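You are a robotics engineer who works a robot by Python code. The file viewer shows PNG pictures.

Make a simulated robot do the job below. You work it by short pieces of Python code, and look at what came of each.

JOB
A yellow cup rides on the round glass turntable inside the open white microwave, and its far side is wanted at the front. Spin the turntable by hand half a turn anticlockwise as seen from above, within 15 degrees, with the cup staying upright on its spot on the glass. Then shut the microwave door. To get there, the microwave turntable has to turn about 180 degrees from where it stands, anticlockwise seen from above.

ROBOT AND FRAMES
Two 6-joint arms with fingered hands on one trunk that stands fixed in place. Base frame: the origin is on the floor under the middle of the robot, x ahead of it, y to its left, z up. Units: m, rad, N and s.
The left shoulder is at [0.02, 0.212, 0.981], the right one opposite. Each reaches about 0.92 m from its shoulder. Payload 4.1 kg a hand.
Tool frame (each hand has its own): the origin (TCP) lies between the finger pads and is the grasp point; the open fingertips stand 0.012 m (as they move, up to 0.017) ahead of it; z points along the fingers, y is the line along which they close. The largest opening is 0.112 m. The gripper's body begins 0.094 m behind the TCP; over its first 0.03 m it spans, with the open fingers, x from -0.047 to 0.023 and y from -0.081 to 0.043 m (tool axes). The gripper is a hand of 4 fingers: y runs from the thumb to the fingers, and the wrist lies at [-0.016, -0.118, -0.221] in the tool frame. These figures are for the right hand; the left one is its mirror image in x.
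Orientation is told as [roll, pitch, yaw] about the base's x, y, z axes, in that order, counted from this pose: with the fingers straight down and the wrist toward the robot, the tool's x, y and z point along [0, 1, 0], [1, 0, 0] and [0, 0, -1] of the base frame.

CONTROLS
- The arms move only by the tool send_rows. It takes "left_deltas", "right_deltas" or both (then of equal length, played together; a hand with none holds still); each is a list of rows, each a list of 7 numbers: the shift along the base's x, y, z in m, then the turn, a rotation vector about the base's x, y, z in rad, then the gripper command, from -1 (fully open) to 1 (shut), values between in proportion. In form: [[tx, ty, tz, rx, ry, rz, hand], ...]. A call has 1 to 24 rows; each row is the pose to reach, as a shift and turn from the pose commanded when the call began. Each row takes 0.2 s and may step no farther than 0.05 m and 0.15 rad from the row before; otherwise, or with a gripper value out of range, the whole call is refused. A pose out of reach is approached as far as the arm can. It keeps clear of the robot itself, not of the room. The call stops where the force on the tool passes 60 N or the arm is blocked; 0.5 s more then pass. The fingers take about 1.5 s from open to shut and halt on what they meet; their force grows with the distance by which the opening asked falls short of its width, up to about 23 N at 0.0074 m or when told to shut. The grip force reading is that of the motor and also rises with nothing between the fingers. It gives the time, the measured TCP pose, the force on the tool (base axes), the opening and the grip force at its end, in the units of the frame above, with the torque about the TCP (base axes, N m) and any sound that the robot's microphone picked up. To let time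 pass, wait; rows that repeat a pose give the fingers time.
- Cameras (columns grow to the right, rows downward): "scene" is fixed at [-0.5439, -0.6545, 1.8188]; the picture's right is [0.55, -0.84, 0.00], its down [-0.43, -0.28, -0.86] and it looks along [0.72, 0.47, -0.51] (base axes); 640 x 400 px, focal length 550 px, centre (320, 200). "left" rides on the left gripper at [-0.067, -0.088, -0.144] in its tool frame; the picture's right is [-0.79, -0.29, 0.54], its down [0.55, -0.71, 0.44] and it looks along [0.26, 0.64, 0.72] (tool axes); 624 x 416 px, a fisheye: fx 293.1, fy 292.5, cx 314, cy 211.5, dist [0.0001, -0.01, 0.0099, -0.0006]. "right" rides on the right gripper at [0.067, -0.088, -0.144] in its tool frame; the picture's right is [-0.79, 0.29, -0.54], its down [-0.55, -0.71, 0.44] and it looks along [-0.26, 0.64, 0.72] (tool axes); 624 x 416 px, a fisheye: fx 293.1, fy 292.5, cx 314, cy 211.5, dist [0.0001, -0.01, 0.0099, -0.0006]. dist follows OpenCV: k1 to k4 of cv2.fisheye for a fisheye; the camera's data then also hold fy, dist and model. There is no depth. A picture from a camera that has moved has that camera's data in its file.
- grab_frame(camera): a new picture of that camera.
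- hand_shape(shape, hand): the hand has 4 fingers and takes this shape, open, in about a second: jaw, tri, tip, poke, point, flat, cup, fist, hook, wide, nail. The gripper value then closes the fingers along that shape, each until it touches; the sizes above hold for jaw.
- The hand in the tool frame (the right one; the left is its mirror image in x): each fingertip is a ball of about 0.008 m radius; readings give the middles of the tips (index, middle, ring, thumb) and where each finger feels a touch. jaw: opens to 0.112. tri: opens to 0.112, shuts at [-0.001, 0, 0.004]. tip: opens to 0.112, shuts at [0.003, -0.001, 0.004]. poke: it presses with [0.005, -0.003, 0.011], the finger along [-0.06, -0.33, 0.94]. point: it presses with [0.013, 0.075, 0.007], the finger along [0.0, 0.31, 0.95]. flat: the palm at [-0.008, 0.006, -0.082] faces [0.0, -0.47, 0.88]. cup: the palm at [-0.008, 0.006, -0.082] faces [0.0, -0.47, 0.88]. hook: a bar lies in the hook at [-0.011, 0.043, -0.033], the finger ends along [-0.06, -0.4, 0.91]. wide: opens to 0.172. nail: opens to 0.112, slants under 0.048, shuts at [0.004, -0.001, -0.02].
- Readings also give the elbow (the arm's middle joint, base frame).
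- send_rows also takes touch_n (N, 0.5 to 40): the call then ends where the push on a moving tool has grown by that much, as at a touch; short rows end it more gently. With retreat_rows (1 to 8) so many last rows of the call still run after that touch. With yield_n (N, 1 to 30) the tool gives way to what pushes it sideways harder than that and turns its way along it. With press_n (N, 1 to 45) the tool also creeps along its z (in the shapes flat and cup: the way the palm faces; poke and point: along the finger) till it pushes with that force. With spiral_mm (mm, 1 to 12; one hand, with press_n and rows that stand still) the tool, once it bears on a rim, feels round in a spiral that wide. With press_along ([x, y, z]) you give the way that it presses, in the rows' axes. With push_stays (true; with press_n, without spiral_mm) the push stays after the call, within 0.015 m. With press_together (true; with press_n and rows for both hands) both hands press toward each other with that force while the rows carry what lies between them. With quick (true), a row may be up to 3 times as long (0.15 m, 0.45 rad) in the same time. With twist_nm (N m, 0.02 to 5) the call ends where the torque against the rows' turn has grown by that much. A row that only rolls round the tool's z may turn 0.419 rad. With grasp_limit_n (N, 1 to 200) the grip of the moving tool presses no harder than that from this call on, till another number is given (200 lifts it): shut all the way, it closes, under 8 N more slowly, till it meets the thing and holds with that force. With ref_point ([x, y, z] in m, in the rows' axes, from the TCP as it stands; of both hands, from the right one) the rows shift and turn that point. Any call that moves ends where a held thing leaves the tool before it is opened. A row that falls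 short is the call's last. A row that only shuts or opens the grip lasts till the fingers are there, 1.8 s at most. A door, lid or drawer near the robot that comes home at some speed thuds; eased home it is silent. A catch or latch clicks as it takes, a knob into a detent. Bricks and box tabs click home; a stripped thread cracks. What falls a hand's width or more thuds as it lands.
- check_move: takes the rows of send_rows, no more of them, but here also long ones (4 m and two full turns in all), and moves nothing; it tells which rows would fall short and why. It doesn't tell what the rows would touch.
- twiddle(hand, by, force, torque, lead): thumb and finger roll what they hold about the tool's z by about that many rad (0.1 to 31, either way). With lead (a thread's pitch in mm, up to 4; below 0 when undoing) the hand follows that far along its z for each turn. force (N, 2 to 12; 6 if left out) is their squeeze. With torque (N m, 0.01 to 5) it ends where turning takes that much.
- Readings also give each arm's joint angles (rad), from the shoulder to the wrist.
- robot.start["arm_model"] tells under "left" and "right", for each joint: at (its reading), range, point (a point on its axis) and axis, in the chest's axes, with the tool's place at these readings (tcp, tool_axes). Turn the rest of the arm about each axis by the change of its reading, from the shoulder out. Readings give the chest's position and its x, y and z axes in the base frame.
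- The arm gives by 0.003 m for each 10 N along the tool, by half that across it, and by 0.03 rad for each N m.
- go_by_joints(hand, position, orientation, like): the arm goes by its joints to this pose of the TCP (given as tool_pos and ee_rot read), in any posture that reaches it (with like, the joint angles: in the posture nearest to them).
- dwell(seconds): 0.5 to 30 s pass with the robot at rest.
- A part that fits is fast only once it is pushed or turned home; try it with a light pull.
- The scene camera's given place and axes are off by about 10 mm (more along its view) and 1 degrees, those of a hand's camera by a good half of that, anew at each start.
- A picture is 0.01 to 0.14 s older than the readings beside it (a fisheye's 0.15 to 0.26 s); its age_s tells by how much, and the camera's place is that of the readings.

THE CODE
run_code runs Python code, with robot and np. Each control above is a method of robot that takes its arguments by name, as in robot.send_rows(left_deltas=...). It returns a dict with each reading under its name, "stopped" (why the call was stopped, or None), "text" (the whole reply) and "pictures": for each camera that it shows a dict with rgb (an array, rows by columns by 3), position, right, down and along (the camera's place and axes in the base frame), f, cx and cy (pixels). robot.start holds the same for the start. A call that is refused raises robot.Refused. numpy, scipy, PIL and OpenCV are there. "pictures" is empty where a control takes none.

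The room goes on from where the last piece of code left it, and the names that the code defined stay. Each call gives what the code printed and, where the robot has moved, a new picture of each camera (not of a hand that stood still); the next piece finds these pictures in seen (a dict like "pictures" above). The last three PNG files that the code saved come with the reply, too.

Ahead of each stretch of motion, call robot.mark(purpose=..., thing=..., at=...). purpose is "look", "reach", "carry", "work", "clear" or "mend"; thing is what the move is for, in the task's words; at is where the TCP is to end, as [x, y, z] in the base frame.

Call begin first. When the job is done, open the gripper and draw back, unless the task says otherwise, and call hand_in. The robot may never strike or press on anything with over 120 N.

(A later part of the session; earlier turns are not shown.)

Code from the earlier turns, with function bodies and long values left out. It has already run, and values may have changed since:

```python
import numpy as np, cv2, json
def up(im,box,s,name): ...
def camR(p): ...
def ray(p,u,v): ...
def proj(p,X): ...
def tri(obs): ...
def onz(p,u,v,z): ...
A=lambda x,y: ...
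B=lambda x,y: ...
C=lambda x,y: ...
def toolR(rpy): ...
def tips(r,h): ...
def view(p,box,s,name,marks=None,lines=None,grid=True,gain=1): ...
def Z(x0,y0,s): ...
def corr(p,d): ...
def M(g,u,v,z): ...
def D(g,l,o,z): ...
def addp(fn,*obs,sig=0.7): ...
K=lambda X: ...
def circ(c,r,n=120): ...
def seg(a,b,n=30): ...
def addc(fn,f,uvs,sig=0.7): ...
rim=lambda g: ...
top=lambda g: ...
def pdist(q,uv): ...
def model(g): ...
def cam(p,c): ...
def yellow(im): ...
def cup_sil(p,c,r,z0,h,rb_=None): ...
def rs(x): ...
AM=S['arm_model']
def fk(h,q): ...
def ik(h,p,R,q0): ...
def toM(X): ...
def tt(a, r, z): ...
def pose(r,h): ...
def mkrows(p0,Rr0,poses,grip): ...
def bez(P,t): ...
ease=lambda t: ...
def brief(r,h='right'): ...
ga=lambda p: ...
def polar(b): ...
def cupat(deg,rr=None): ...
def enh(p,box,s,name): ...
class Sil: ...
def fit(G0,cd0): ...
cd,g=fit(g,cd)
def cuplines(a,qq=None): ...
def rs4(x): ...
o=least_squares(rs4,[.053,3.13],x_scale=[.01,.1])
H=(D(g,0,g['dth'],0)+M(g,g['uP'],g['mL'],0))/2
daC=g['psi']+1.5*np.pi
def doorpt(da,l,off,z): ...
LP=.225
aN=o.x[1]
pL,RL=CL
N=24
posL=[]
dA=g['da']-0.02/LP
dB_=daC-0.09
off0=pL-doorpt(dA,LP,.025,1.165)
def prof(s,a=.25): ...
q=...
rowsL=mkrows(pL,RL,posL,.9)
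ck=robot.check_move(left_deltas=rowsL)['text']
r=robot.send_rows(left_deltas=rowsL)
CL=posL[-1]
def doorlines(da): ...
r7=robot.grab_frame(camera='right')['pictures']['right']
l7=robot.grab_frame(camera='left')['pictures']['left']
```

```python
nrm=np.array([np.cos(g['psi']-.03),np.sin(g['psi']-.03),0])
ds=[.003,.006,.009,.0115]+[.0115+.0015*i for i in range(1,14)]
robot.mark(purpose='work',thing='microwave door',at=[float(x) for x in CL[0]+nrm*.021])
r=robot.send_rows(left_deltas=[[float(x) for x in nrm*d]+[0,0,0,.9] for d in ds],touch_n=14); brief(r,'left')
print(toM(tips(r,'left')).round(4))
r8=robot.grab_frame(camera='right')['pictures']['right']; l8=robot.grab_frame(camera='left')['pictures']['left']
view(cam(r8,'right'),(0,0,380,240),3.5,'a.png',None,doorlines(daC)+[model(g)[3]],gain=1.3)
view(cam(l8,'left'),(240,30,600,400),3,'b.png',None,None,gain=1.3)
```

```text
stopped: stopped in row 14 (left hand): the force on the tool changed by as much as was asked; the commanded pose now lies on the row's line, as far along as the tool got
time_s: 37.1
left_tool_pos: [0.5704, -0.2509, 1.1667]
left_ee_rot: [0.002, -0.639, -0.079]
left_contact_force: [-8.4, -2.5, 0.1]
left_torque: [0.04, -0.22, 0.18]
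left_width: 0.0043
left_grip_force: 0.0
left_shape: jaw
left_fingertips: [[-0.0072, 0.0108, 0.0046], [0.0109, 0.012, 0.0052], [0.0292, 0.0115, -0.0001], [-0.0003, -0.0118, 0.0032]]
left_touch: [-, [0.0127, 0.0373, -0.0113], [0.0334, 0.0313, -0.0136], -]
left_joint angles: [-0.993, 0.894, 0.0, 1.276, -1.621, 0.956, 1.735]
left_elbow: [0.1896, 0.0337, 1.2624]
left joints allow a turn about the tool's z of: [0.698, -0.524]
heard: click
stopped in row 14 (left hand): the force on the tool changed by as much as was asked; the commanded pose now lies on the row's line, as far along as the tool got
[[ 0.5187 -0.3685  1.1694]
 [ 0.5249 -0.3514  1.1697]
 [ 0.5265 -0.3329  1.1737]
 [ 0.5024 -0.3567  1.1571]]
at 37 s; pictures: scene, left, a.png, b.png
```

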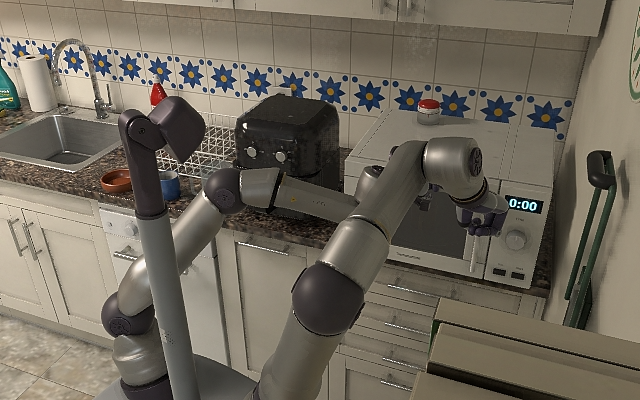

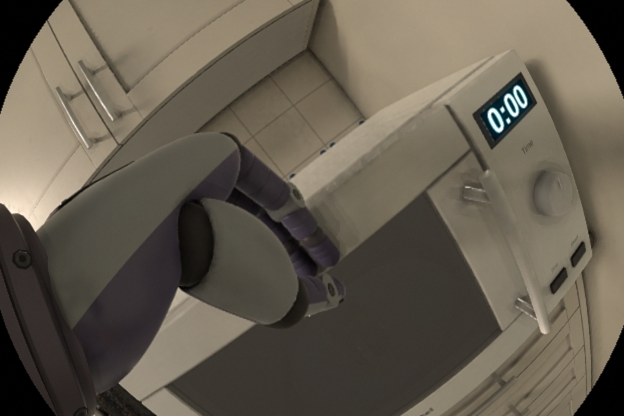

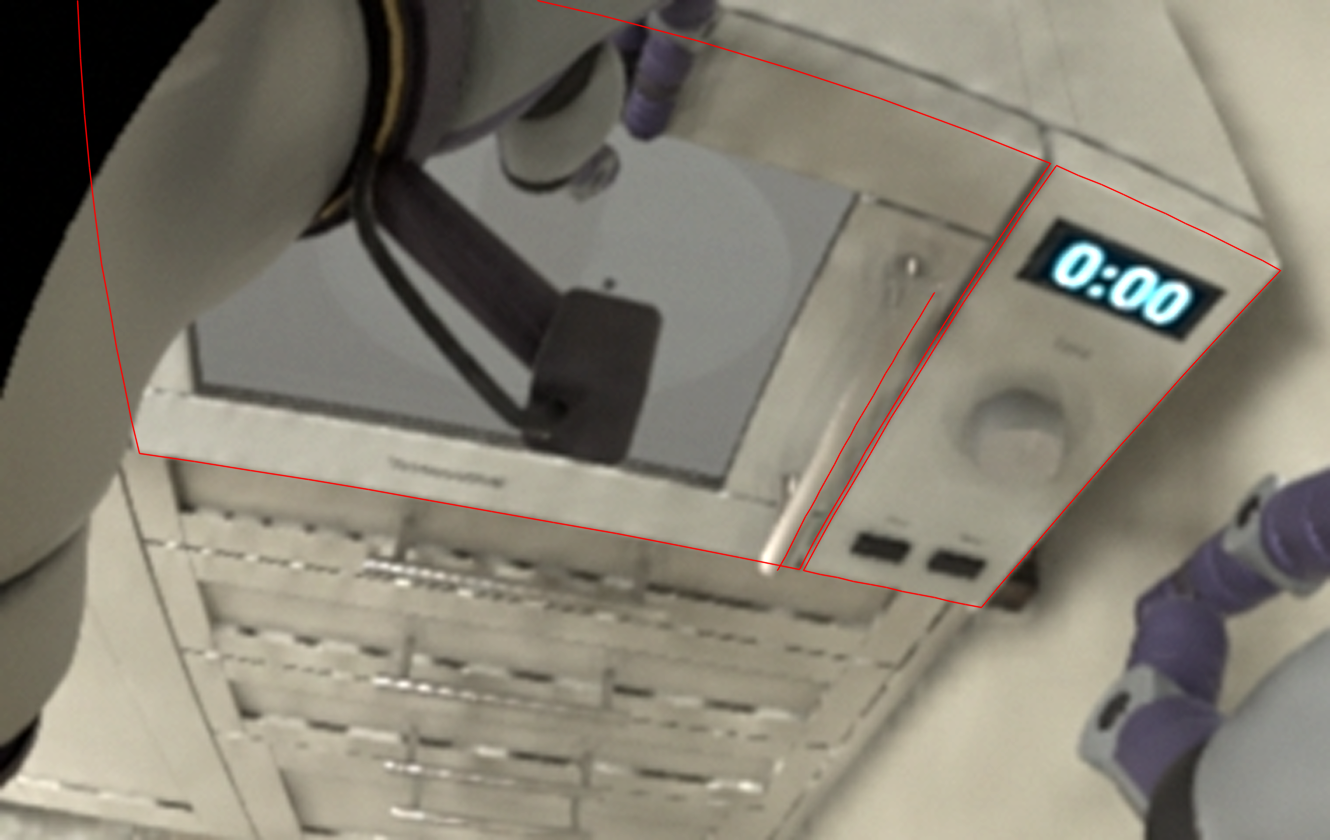

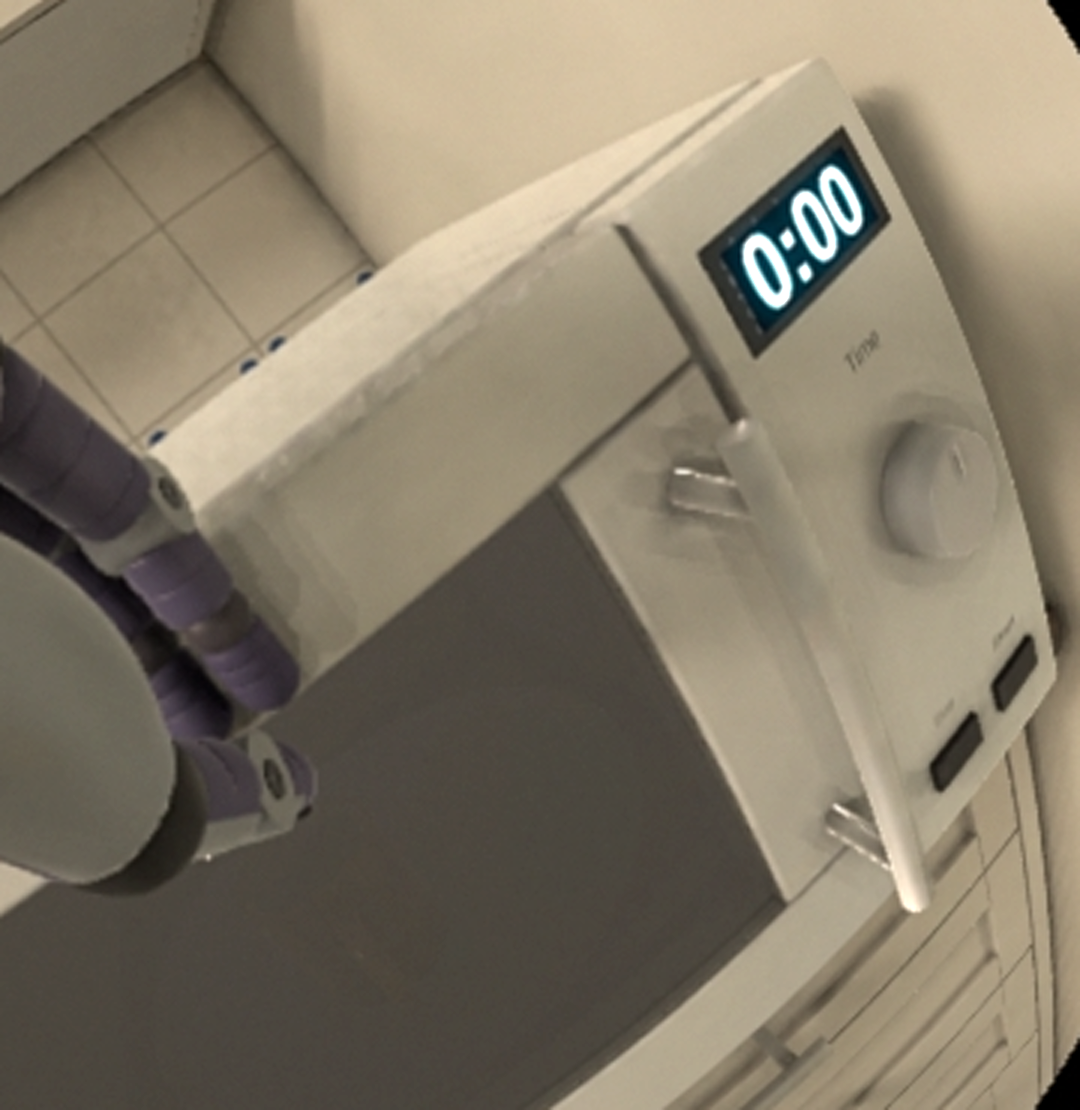

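```python
pL=np.array(r['left_tool_pos'])+nrm*.002; RL=CL[1]; N=12; posL=[]; gr=[]
pF=np.array([0.39,-0.13,1.23])
for i in range(1,N+1):
    t=ease(i/N); R=toolR([0,-.62+.3*t,-.08-.25*t]); p=bez([pL,pL-nrm*.09+[0,0,.005],pF],t); posL.append((p,R)); gr.append(.9 if i<=4 else .9-1.9*(i-4)/8)
gr=[max(x,-1) for x in gr]
rowsL=mkrows(pL,RL,posL,gr)
ck=robot.check_move(left_deltas=rowsL)['text']; print(ck)
if ck.startswith('every row'):
    robot.mark(purpose='clear',thing='microwave door',at=[float(x) for x in pF])
    r=robot.send_rows(left_deltas=rowsL); brief(r,'left')
    r9=robot.grab_frame(camera='right')['pictures']['right']; l9=robot.grab_frame(camera='left')['pictures']['left']; s9=robot.grab_frame(camera='scene')['pictures']['scene']
    view(cam(r9,'right'),(0,0,380,240),3.5,'a.png',None,doorlines(daC)[:1],gain=1.2)
    # look through the dark window
    p=cam(r9,'right'); im=cv2.GaussianBlur(r9['rgb'].astype(np.float32),(0,0),.8); w=im[45:110,110:220]
    lo,hi=np.percentile(w,[5,99]); q_=dict(p); q_['rgb']=np.clip((im-lo)/(hi-lo)*255,0,255).astype(np.uint8)
    view(q_,(70,10,260,140),6,'b.png',None,cuplines(aN,o.x[0]))
    view(cam(s9,'scene'),(0,0,640,400),2,'c.png',gain=1.2)
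```

```text
max step 0.0325 0.051 12
every row is in reach
left fingertips at the last pose, as now bent (base frame): [[0.4, -0.139, 1.228], [0.406, -0.123, 1.228], [0.41, -0.105, 1.233], [0.381, -0.126, 1.222]]
stopped: None
time_s: 40.0
left_tool_pos: [0.3901, -0.1293, 1.2284]
left_ee_rot: [-0.002, -0.317, -0.326]
left_contact_force: [-0.2, -0.1, -1.1]
left_torque: [0.0, 0.0, -0.02]
left_width: 0.0767
left_grip_force: 0.1
left_shape: jaw
left_fingertips: [[-0.0102, 0.045, 0.0052], [0.0105, 0.0453, 0.0051], [0.032, 0.0436, 0.0008], [0.0003, -0.0448, 0.0041]]
left_joint angles: [-1.166, 0.318, 0.0, 1.693, -1.03, 0.941, 1.234]
left_elbow: [0.078, 0.2009, 1.3489]
left joints allow a turn about the tool's z of: [1.745, -1.396]
at 40 s; pictures: scene, left, a.png, b.png, c.png
```

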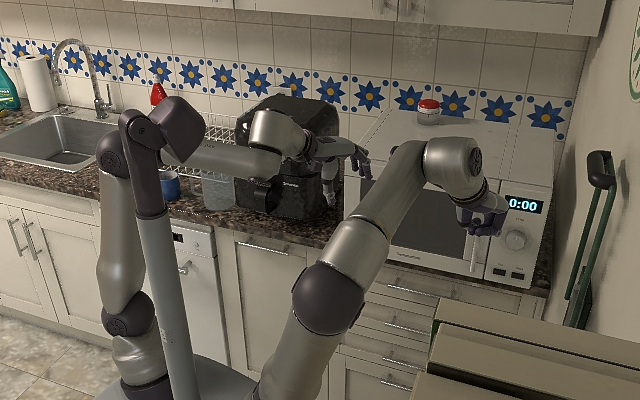

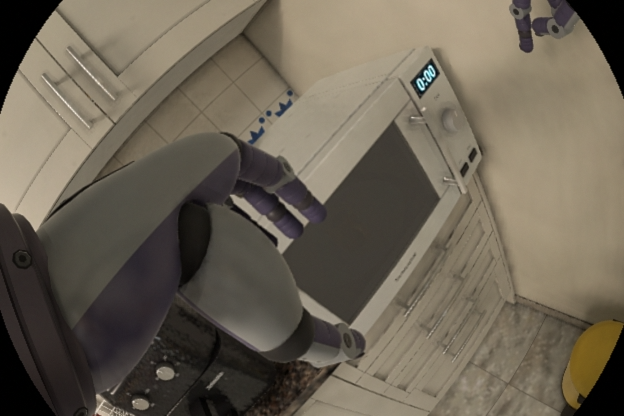

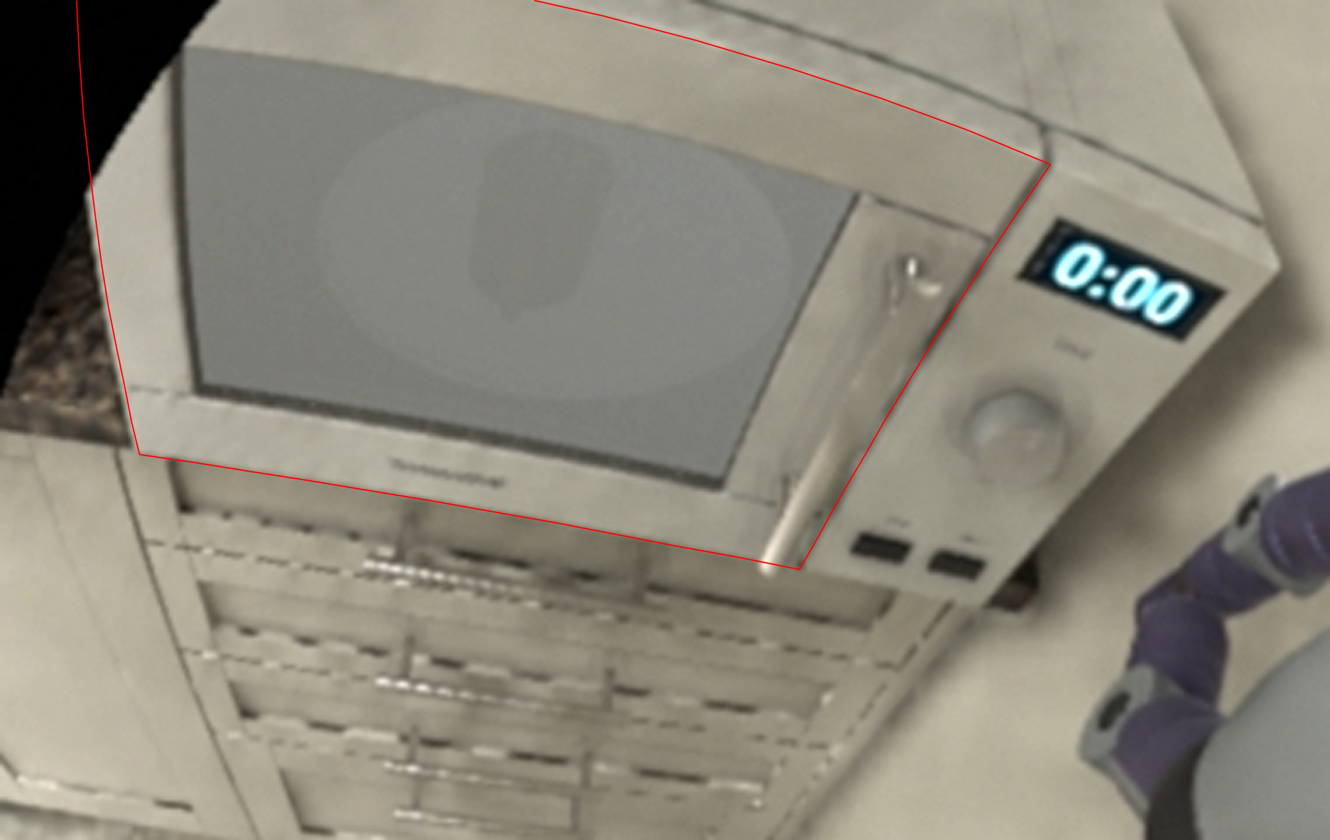

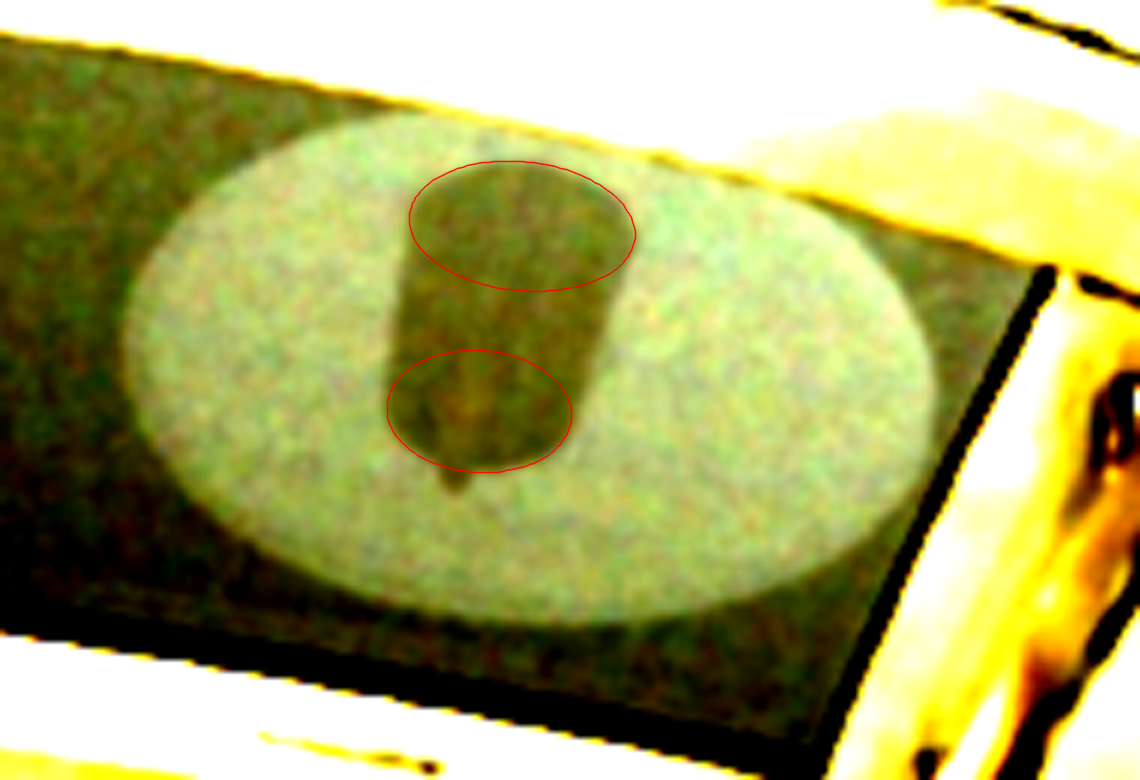

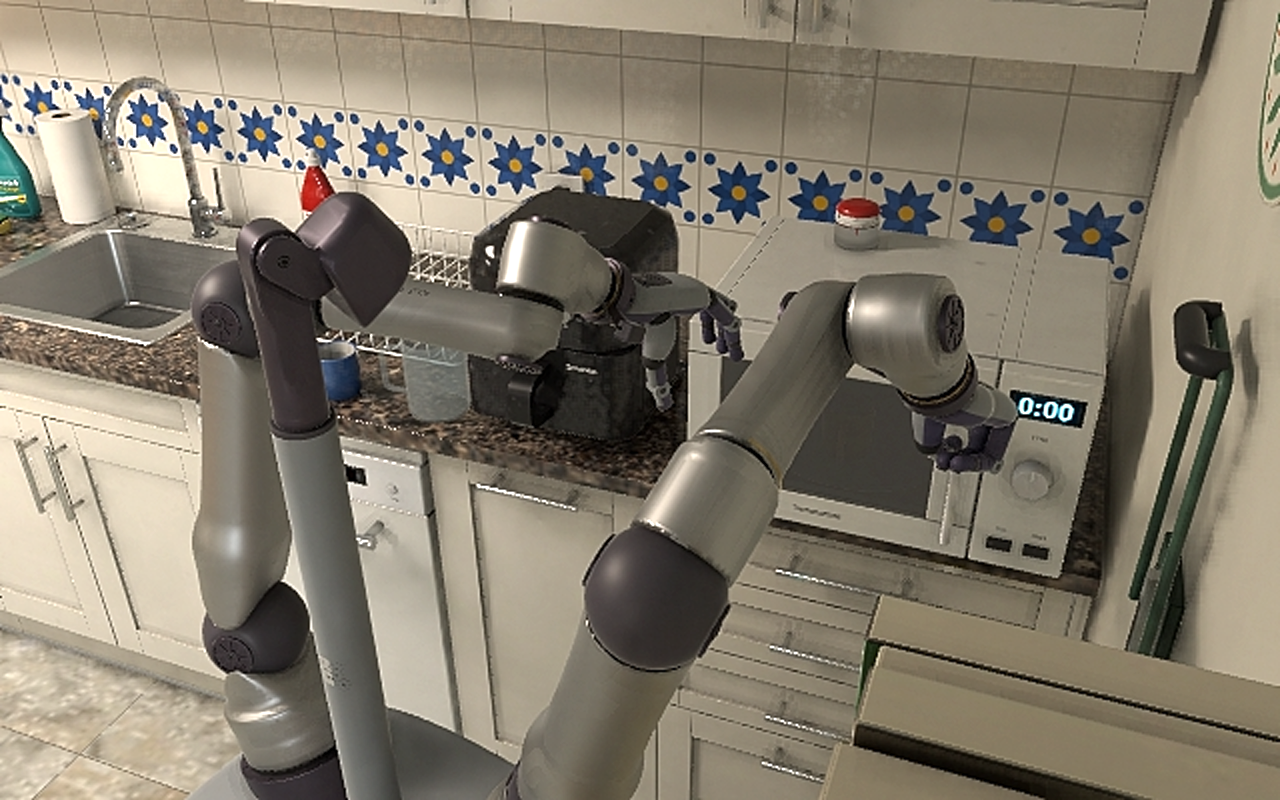

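```python
f=robot.grab_frame(camera='scene'); print(f['text'])
print({k:v for k,v in f.items() if 'width' in k or 'force' in k})
```

```text
taken
{}
at 41 s; pictures: none, as the robot has not moved
```

Request:
hand_in()

```text
Handed in.
```

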